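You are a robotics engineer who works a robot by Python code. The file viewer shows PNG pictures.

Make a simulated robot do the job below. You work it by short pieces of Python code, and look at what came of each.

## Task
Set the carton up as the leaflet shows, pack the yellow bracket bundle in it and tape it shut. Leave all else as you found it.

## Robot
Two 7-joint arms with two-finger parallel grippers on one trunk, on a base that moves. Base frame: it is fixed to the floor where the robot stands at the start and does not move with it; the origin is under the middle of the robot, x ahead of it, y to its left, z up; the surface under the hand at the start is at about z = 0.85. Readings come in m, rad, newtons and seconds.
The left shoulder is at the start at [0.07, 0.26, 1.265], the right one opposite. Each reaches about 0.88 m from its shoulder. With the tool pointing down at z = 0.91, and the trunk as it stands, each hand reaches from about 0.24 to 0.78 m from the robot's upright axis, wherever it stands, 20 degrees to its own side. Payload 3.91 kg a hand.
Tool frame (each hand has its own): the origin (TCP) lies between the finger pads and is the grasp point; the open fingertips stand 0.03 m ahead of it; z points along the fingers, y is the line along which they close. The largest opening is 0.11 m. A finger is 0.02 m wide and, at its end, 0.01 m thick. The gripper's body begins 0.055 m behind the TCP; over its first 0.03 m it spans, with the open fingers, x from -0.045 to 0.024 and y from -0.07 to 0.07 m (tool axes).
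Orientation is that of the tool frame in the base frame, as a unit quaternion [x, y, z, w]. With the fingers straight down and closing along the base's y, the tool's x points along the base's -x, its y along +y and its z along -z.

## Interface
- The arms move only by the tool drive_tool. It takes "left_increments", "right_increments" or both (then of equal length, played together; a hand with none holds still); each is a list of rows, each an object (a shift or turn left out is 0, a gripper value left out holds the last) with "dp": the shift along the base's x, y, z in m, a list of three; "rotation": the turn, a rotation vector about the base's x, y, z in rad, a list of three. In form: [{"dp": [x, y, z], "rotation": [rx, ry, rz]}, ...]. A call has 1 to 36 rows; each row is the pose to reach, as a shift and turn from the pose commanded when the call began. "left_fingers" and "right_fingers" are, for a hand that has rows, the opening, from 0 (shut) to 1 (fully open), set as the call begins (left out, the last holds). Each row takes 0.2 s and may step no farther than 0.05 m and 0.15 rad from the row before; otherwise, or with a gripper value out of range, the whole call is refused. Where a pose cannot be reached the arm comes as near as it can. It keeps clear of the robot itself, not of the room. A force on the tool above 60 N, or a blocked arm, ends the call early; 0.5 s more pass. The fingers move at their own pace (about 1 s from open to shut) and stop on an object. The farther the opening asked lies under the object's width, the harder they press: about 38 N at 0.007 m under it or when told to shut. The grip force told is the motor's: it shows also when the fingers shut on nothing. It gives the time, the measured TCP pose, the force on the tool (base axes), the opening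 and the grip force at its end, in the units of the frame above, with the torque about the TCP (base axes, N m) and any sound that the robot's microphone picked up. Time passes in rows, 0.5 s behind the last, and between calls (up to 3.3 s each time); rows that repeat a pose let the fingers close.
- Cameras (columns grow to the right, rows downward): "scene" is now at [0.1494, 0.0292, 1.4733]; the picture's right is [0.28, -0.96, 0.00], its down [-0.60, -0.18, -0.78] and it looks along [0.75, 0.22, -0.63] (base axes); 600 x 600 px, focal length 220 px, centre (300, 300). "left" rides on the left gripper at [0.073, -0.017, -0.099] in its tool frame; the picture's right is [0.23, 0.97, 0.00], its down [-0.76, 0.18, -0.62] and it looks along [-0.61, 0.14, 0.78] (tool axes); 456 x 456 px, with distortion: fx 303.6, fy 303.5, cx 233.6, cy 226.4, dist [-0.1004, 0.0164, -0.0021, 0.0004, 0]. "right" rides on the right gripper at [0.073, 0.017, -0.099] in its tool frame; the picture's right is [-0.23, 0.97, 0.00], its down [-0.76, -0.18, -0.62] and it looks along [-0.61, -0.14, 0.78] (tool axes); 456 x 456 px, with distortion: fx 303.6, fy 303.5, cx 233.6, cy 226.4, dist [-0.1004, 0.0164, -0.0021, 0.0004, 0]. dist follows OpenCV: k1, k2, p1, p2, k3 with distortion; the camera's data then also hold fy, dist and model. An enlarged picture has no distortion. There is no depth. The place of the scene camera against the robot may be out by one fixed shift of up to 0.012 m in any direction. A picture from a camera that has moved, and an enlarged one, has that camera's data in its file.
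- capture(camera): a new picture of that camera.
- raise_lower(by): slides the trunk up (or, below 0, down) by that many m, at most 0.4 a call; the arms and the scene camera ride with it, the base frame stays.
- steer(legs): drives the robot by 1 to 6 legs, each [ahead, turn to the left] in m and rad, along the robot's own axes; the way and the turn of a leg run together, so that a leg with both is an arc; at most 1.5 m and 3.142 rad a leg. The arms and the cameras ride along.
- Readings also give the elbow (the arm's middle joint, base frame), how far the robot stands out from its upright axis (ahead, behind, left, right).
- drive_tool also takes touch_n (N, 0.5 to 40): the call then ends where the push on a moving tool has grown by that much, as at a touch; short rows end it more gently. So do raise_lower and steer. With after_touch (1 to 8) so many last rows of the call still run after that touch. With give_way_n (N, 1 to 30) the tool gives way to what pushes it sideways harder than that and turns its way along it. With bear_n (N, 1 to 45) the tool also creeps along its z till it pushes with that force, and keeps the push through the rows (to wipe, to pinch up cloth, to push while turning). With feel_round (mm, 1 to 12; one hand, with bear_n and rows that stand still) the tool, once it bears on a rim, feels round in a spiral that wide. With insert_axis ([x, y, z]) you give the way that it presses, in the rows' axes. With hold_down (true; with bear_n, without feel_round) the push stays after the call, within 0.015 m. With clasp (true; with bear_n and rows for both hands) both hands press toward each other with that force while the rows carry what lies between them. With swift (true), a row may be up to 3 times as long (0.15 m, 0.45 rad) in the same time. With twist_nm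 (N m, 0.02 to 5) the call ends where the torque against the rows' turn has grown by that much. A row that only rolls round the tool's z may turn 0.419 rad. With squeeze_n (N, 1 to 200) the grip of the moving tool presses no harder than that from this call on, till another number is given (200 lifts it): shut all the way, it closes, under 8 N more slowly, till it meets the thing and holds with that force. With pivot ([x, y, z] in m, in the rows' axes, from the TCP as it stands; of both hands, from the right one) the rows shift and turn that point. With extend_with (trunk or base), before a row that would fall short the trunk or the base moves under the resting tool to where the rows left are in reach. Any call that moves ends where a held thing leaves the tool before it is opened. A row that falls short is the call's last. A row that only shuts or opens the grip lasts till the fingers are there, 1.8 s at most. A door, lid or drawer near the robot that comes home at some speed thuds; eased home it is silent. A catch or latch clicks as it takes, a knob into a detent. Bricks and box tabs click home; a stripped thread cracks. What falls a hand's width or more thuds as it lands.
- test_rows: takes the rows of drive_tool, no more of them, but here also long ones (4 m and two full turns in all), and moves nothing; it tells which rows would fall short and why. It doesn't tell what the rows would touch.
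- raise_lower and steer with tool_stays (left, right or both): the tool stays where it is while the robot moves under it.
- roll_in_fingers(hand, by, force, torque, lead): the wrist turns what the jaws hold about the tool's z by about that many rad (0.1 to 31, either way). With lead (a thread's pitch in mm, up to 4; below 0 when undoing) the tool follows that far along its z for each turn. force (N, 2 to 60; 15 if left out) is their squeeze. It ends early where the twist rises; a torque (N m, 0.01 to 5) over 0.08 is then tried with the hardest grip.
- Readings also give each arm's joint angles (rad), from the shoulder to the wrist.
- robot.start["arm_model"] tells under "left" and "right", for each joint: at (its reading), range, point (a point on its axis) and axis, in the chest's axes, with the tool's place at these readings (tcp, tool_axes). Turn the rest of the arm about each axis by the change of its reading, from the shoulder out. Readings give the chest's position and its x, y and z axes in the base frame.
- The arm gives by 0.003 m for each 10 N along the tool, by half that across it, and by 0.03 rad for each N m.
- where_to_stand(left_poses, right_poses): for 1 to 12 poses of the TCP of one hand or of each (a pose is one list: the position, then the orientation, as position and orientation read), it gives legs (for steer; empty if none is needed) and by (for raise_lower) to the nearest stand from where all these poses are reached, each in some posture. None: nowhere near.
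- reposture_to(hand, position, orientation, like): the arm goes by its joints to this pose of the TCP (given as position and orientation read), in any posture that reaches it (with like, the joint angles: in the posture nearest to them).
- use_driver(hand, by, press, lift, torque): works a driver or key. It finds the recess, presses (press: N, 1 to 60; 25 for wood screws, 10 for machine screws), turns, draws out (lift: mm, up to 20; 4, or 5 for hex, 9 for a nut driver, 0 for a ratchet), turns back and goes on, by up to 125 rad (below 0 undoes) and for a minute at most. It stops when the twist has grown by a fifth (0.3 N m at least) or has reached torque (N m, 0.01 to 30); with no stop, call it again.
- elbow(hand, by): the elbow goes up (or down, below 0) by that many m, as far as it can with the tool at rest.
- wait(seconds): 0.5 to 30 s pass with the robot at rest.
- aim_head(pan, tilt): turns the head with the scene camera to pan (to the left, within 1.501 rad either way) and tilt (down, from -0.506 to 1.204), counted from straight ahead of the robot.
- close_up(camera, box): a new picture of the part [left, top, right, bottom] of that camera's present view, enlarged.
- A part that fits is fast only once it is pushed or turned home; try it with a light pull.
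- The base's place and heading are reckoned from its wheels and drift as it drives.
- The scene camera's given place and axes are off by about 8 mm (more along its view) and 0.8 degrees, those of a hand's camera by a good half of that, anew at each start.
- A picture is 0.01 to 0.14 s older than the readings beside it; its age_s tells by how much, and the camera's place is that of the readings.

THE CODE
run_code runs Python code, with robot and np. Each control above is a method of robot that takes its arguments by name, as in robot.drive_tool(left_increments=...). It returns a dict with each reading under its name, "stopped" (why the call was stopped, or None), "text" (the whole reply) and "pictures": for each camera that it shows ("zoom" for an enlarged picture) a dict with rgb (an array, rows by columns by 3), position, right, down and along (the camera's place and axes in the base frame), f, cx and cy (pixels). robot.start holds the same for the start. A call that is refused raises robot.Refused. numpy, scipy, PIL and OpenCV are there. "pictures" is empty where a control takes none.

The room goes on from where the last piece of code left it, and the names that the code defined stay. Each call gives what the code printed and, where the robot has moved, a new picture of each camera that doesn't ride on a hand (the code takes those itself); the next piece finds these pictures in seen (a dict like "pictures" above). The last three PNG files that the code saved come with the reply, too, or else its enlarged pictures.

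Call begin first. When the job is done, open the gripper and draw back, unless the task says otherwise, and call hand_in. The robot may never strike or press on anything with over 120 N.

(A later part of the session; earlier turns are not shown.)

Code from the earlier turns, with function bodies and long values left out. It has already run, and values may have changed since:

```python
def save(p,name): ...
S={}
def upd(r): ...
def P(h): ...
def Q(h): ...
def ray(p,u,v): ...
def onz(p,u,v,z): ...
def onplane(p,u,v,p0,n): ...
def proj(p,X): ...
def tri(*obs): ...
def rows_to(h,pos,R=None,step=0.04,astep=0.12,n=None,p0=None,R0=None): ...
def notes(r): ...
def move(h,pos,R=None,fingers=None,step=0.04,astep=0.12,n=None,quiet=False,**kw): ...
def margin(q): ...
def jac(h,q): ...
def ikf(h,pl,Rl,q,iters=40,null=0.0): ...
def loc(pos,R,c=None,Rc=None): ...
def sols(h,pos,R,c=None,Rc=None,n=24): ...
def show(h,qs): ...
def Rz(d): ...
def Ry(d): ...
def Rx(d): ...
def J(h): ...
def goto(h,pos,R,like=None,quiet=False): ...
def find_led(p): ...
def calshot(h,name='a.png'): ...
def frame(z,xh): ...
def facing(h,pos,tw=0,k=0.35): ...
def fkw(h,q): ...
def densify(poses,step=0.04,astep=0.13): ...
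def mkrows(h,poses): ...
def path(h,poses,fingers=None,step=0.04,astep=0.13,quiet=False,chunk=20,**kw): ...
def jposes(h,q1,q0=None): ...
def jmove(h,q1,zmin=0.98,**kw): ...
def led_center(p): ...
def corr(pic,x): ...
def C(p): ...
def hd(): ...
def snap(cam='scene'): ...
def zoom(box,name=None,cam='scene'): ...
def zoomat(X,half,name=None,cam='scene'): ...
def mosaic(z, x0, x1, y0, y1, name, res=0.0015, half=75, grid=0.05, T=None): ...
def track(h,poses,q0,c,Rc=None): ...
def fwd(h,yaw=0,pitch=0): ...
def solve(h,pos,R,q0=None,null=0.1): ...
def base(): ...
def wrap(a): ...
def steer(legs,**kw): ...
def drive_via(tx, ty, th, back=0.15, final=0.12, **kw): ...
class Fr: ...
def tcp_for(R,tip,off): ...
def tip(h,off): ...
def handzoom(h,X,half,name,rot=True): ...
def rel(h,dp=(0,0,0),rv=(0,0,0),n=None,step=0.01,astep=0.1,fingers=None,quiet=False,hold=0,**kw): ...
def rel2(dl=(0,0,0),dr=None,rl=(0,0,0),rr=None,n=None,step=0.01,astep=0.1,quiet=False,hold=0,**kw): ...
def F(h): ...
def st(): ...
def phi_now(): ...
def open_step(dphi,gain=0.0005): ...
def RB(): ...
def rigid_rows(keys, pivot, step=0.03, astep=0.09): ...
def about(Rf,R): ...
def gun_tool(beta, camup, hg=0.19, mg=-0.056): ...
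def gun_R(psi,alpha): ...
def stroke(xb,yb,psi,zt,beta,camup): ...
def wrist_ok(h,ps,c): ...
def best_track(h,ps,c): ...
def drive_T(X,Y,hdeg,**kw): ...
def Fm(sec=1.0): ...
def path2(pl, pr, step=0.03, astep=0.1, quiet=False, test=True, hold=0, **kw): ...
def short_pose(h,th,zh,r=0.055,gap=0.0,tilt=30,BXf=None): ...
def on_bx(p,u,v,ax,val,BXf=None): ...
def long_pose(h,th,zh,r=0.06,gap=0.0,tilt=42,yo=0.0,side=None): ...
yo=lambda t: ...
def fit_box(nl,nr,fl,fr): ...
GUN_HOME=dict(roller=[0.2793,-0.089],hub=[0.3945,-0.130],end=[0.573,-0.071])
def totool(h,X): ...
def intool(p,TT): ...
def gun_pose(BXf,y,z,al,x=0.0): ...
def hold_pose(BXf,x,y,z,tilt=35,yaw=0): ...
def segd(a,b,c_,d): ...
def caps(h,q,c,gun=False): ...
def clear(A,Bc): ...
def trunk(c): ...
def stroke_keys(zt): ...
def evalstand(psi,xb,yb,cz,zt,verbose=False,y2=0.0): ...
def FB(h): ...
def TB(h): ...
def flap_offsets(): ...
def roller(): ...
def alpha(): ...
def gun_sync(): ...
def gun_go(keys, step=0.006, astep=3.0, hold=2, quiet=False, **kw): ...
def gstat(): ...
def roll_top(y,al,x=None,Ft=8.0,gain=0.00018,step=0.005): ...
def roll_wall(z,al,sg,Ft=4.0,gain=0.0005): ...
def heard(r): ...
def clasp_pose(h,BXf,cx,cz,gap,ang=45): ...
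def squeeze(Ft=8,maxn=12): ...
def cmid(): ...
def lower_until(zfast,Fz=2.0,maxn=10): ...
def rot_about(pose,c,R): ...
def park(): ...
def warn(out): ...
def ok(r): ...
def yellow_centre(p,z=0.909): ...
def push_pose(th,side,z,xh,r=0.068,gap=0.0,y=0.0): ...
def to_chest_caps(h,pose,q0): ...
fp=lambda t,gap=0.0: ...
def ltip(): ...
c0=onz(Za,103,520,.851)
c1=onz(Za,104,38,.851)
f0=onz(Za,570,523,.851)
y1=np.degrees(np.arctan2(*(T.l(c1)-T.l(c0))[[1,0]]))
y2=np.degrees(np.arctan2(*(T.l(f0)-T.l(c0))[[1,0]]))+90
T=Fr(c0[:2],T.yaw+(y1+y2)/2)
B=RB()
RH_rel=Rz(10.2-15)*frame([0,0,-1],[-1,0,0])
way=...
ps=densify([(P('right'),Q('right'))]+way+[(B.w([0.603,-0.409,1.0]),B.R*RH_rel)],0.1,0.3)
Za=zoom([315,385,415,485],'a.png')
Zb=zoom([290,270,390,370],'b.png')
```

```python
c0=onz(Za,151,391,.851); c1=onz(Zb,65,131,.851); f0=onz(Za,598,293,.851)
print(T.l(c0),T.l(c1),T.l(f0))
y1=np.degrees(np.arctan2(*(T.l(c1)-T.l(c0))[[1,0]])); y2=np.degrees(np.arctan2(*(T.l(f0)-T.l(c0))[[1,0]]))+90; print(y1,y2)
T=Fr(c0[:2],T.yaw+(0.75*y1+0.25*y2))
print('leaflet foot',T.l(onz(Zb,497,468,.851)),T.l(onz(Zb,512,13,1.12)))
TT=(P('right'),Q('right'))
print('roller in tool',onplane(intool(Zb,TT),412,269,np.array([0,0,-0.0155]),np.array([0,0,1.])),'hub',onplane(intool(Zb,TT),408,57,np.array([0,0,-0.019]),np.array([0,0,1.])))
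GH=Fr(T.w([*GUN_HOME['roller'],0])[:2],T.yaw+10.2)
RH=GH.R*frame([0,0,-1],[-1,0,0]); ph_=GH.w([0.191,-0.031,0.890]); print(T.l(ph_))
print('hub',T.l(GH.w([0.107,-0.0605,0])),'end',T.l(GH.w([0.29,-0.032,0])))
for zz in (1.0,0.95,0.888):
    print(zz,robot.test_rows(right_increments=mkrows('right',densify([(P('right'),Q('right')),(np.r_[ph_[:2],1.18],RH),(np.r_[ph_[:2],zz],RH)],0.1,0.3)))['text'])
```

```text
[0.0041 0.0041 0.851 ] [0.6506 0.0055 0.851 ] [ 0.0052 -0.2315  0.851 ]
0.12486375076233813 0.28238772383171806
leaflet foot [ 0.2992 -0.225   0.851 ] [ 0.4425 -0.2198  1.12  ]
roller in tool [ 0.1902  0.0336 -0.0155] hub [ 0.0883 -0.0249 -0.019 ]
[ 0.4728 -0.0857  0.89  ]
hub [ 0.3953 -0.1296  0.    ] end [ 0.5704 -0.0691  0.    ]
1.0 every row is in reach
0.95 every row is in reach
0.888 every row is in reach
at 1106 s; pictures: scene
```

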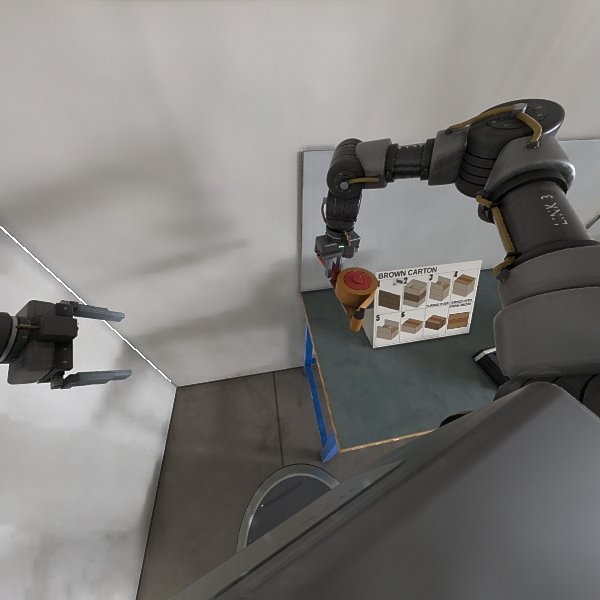

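```python
ok(path('right',[(np.r_[ph_[:2],1.19],RH)],step=0.02,astep=0.08))
ok(path('right',[(np.r_[ph_[:2],1.01],RH)],step=0.01,touch_n=5))
print(T.l(np.array(S['right_elbow'])))
r=upd(robot.raise_lower(by=-0.08,touch_n=5)); print(warn(r),r['stopped'],T.l(P('right')),F('right'))
zoomat(GH.w([0.12,-0.04,0.92]),55,'b.png');
```

```text
t=1107.7 stopped=None
 right p=[0.997  0.3093 1.192 ] q=[-0.02   1.     0.     0.001] F=[0.1, -0.3, -3.5] T=[0.07, -0.32, 0.0] open=0.0217 g=37.6
  j [ 1.864  0.635 -2.152  1.203 -1.274  0.361  2.218]
t=1115.4 stopped=None
 right p=[0.9922 0.3094 1.0077] q=[-0.016  1.     0.    -0.001] F=[0.1, -1.2, -4.1] T=[0.05, -0.35, -0.03] open=0.0217 g=38.2
  j [ 1.545  0.567 -2.243  1.052 -0.946  0.298  2.264]
[ 0.2759 -0.1673  1.3927]
False None [ 0.4693 -0.0853  0.9272] [-0.5  0.5 -4.4]
at 1121 s; pictures: scene, b.png
```

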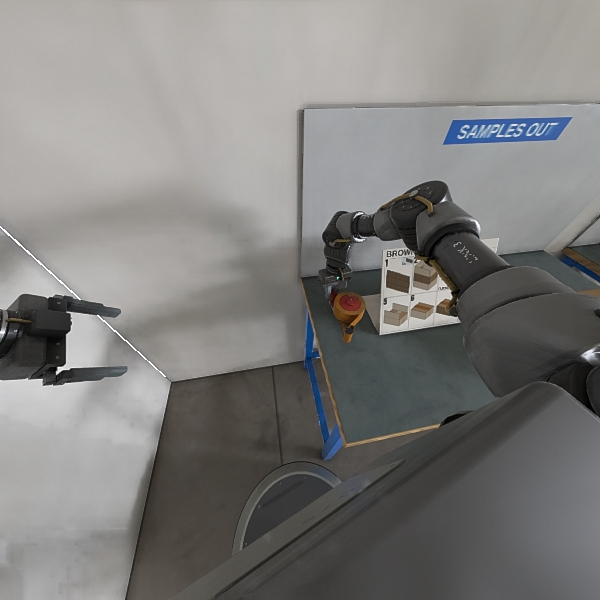

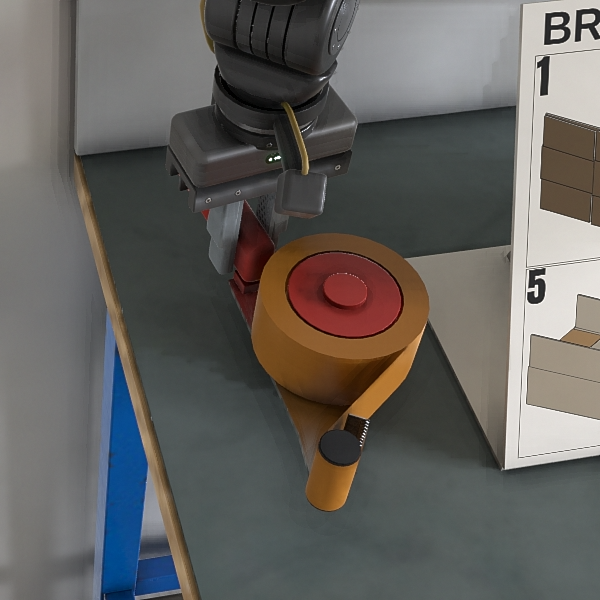

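```python
r=path('right',[(np.r_[ph_[:2],0.90],RH)],step=0.005,touch_n=3); ok(r)
r=path('right',[(np.r_[ph_[:2],0.884],RH)],step=0.002,touch_n=3)
print(Fm(0.8),T.l(P('right')))
```

```text
t=1122.6 stopped=None
 right p=[0.9971 0.3083 0.9008] q=[-0.016  1.     0.     0.   ] F=[-0.4, -0.4, -4.8] T=[0.07, -0.27, 0.05] open=0.0217 g=38.2
  j [ 1.482  0.538 -2.229  0.956 -0.927  0.312  2.225]
  ! stopped in row 9 (right hand): the force on the tool changed by as much as was asked; the commanded pose now lies on the row's line, as far along as the tool got
t=1124.9 stopped=stopped in row 9 (right hand): the force on the tool changed by as much as was asked; the commanded pose now lies on the row's line, as far along as the tool got
 right p=[0.9943 0.3094 0.8898] q=[-0.02   1.     0.001  0.   ] F=[0.3, 1.1, -4.5] T=[0.1, -0.31, 0.0] open=0.0217 g=38.0
  j [ 1.452  0.543 -2.176  0.939 -0.951  0.29   2.185]
(array([-1. ,  0. ,  0.2]), array([ 0.6,  0.4, -4.3])) [ 0.472  -0.0854  0.8898]
at 1126 s; pictures: scene
```

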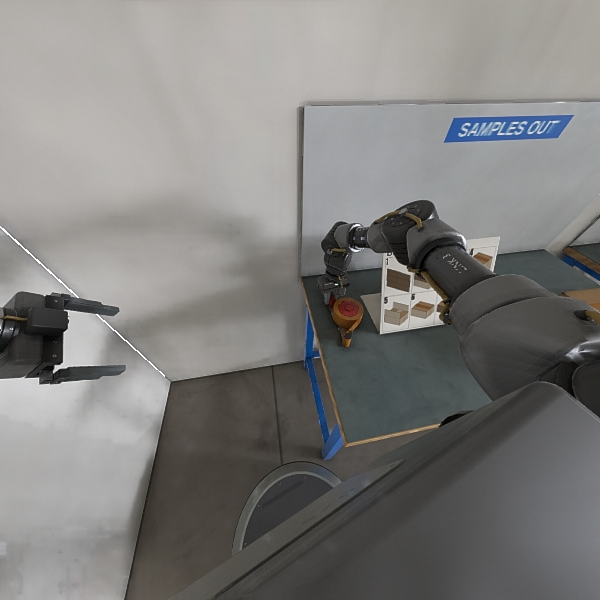

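```python
for i in range(6):
    ok(rel('right',[0,0,-0.001],n=1,hold=3,quiet=True)); print(P('right')[2],F('right'),S['right_ft_torque'])
    if F('right')[2]>-1.5: break
ok(rel('right',n=6,fingers=0.45))
pz=zoomat(GH.w([0.12,-0.04,0.9]),50,'b.png');
```

```text
0.8897 [ 0.1 -0.7 -2.4] [0.04, -0.29, -0.02]
0.8896 [ 1.  -0.5  0.7] [-0.05, -0.28, -0.01]
t=1130.5 stopped=None
 right p=[0.9963 0.3093 0.89  ] q=[-0.02   1.     0.001 -0.001] F=[0.5, 0.3, -0.2] T=[-0.03, 0.0, 0.01] open=0.0498 g=0.1
at 1130 s; pictures: scene, b.png
```

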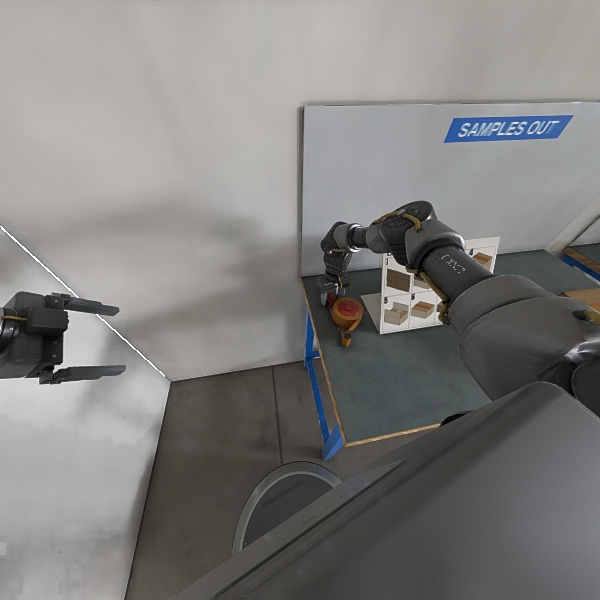

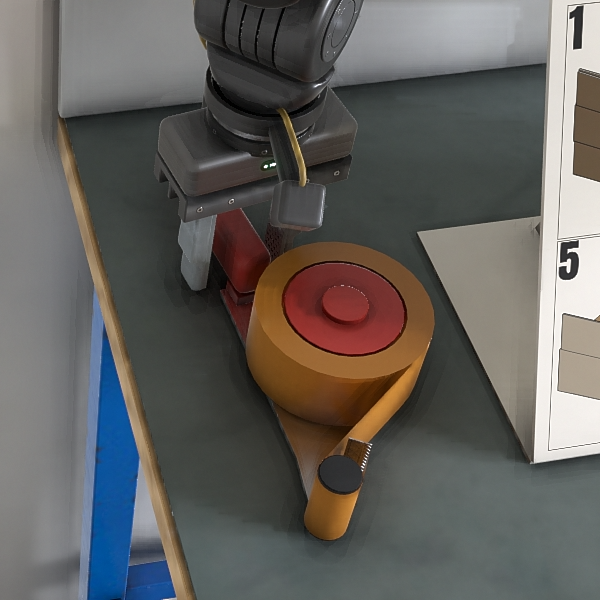

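```python
r=upd(robot.raise_lower(by=0.08,touch_n=5)); print(warn(r),r['stopped'],T.l(P('right')),F('right'))
ok(rel('right',[0,0,0.22],step=0.025))
B=RB()
ok(path('right',[(B.w([0.5,-0.33,1.24]),Q('right'))],step=0.03))
pz=zoomat(GH.w([0.14,-0.04,0.9]),50,'b.png')
for n,X in (('roller',[0,0,.9065]),('hub',[0.107,-0.0605,.908]),('end',[0.29,-0.032,.896])): print(n,proj(pz,GH.w(X)))
```

```text
False None [ 0.4738 -0.0858  0.9683] [-0.4  0.   0.2]
t=1138.4 stopped=None
 right p=[0.9969 0.3076 1.1897] q=[-0.02   1.     0.001  0.   ] F=[0.0, -0.2, -0.4] T=[-0.01, -0.03, 0.02] open=0.0498 g=0.1
t=1140.2 stopped=None
 right p=[0.8685 0.3791 1.2402] q=[-0.02  1.    0.    0.  ] F=[-0.3, 0.5, 0.3] T=[-0.01, 0.0, 0.0] open=0.0498 g=0.0
  j [ 2.115  0.747 -2.1    1.916 -1.304  0.318  2.773]
roller [[349.0148 492.9721]]
hub [[354.5549 325.7304]]
end [[200.0602 157.8734]]
at 1140 s; pictures: scene, b.png
```

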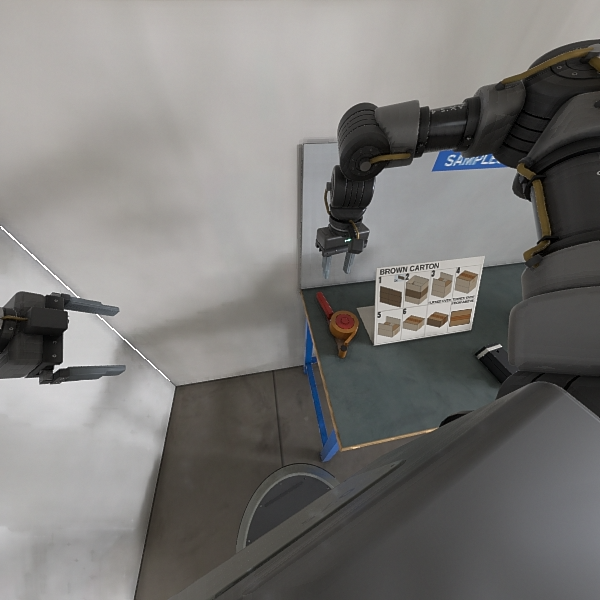

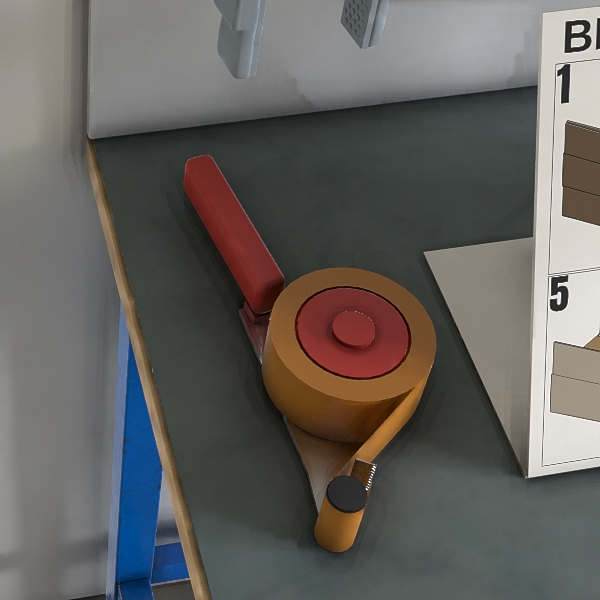

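```python
r=steer([[-0.45,0]])
B=RB()
ok(path('right',[(B.w([0.5,-0.33,1.24]),B.R*frame([0,0,-1],[-0.3,-0.95,0])),(B.w([0.48,-0.3,1.24]),B.R*frame([0.1,0.55,-0.8],[0,-1,0]))],fingers=1.0,step=0.03,astep=0.1))
ok(path('left',[(B.w([0.48,0.3,1.24]),B.R*frame([0.1,-0.55,-0.8],[0,1,0]))],step=0.03,astep=0.1))
print(S['stands out'])
r=steer([[0,np.radians(-103)],[0.68,0],[0,np.radians(87)]])
r=upd(robot.aim_head(pan=0,tilt=0.7))
print(T.l(np.r_[base()[:2],0]),(np.degrees(base()[2])-T.yaw+180)%360-180)
Fz=zoomat(T.w([0.25,-0.63,0.9]),150,'f.png')
save(robot.start['pictures']['scene'],'start.png')
```

```text
base [-0.123   0.5776  0.139 ] 7.964113352318444 stopped None out [0.553, 0.284, 0.598, 0.577]
t=1148.4 stopped=None
 right p=[0.3964 0.3465 1.2393] q=[ 0.733 -0.612 -0.18  -0.237] F=[-0.3, -0.1, 0.4] T=[-0.02, 0.02, 0.0] open=0.1101 g=0.2
  j [ 2.051  1.089 -2.082  2.014 -0.833  0.414  1.007]
t=1150.1 stopped=None
 left p=[0.3114 0.9419 1.2405] q=[ 0.64   0.707 -0.148  0.262] F=[0.3, -0.1, 0.8] T=[0.01, 0.0, 0.01] open=0.1100 g=0.2
  j [ 1.709  1.145 -1.58   1.998 -1.094  0.386  0.949]
[0.553, 0.284, 0.662, 0.662]
base [-0.1982 -0.1049 -0.126 ] -7.219268218648373 stopped None out [0.552, 0.284, 0.661, 0.663]
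[-0.6504 -0.6634  0.    ] 0.8726100648590602
at 1163 s; pictures: scene, f.png, start.png
```

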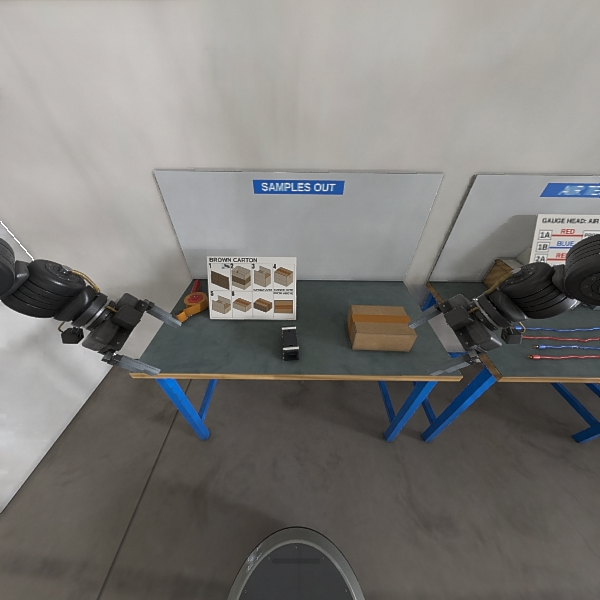

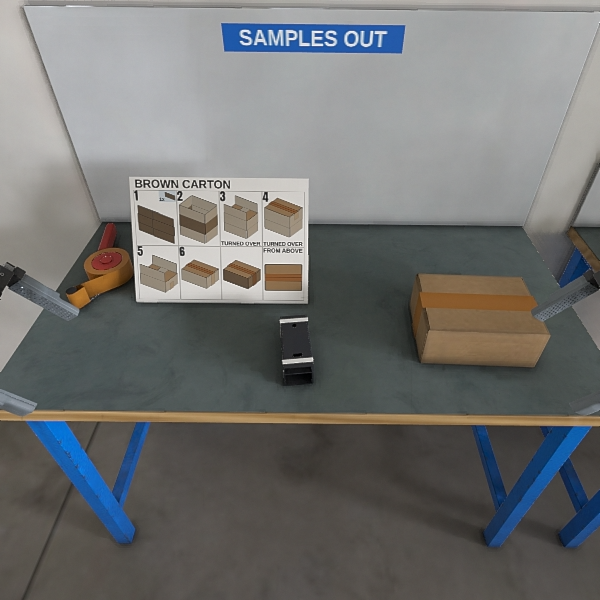

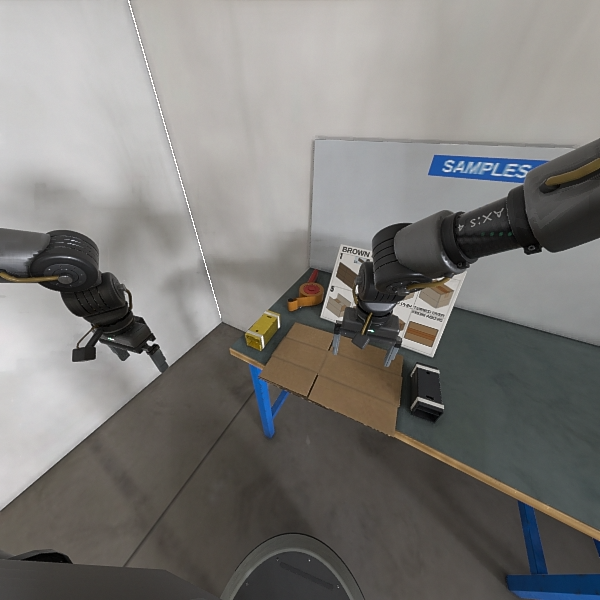

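```python
p0=robot.start['pictures']['scene']
a=onz(p0,229,348,.851); b=onz(p0,598,529,.851)
T0=Fr(a[:2],np.degrees(np.arctan2(*(a-b)[[1,0]]))-90)
print('start: black',T0.l(onz(p0,427,385,.915)),'leaflet feet',T0.l(onz(p0,321,316,.851)),T0.l(onz(p0,433,357,.851)),'hub',T0.l(onz(p0,311,289,.908)))
upd(robot.wait(seconds=5))
p1=snap(); a=onz(p1,129,374,.851); b=onz(p1,462,377,.851)
T1=Fr(a[:2],np.degrees(np.arctan2(*(a-b)[[1,0]]))-90)
print('now: black',T1.l(onz(Fz,295,341,.915)),'leaflet feet',T1.l(onz(Fz,136,302,.851)),T1.l(onz(Fz,308,303,.851)),'hub',T1.l(onz(Fz,105,259,.908)))
zoom([335,285,425,375],'c.png'); print(S['left_opening'],S['right_opening'])
```

```text
start: black [ 0.1245 -0.6135  0.915 ] leaflet feet [ 0.3063 -0.2213  0.851 ] [ 0.2983 -0.642   0.851 ] hub [ 0.3866 -0.1345  0.908 ]
now: black [ 0.1298 -0.6138  0.915 ] leaflet feet [ 0.3038 -0.2145  0.851 ] [ 0.3062 -0.6376  0.851 ] hub [ 0.4001 -0.1193  0.908 ]
0.11 0.1101
at 1168 s; pictures: scene, c.png
```

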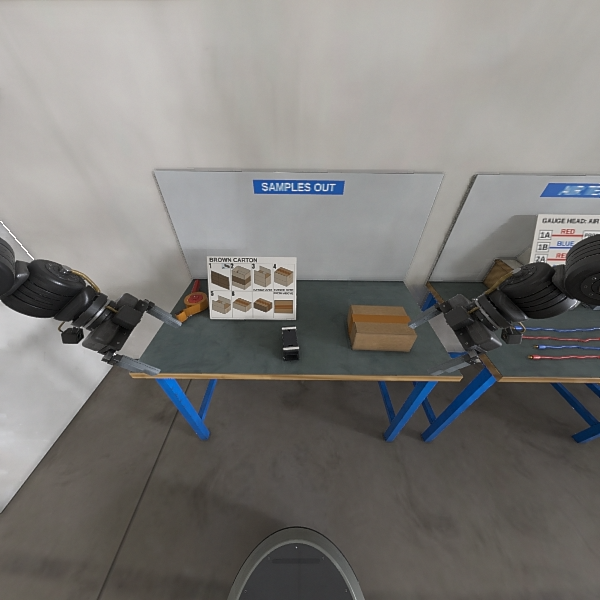

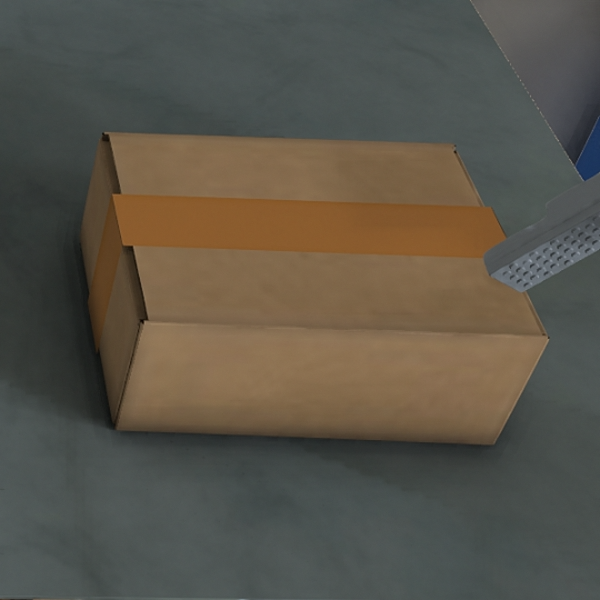

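Request:
hand_in()

```text
Handed in.
```

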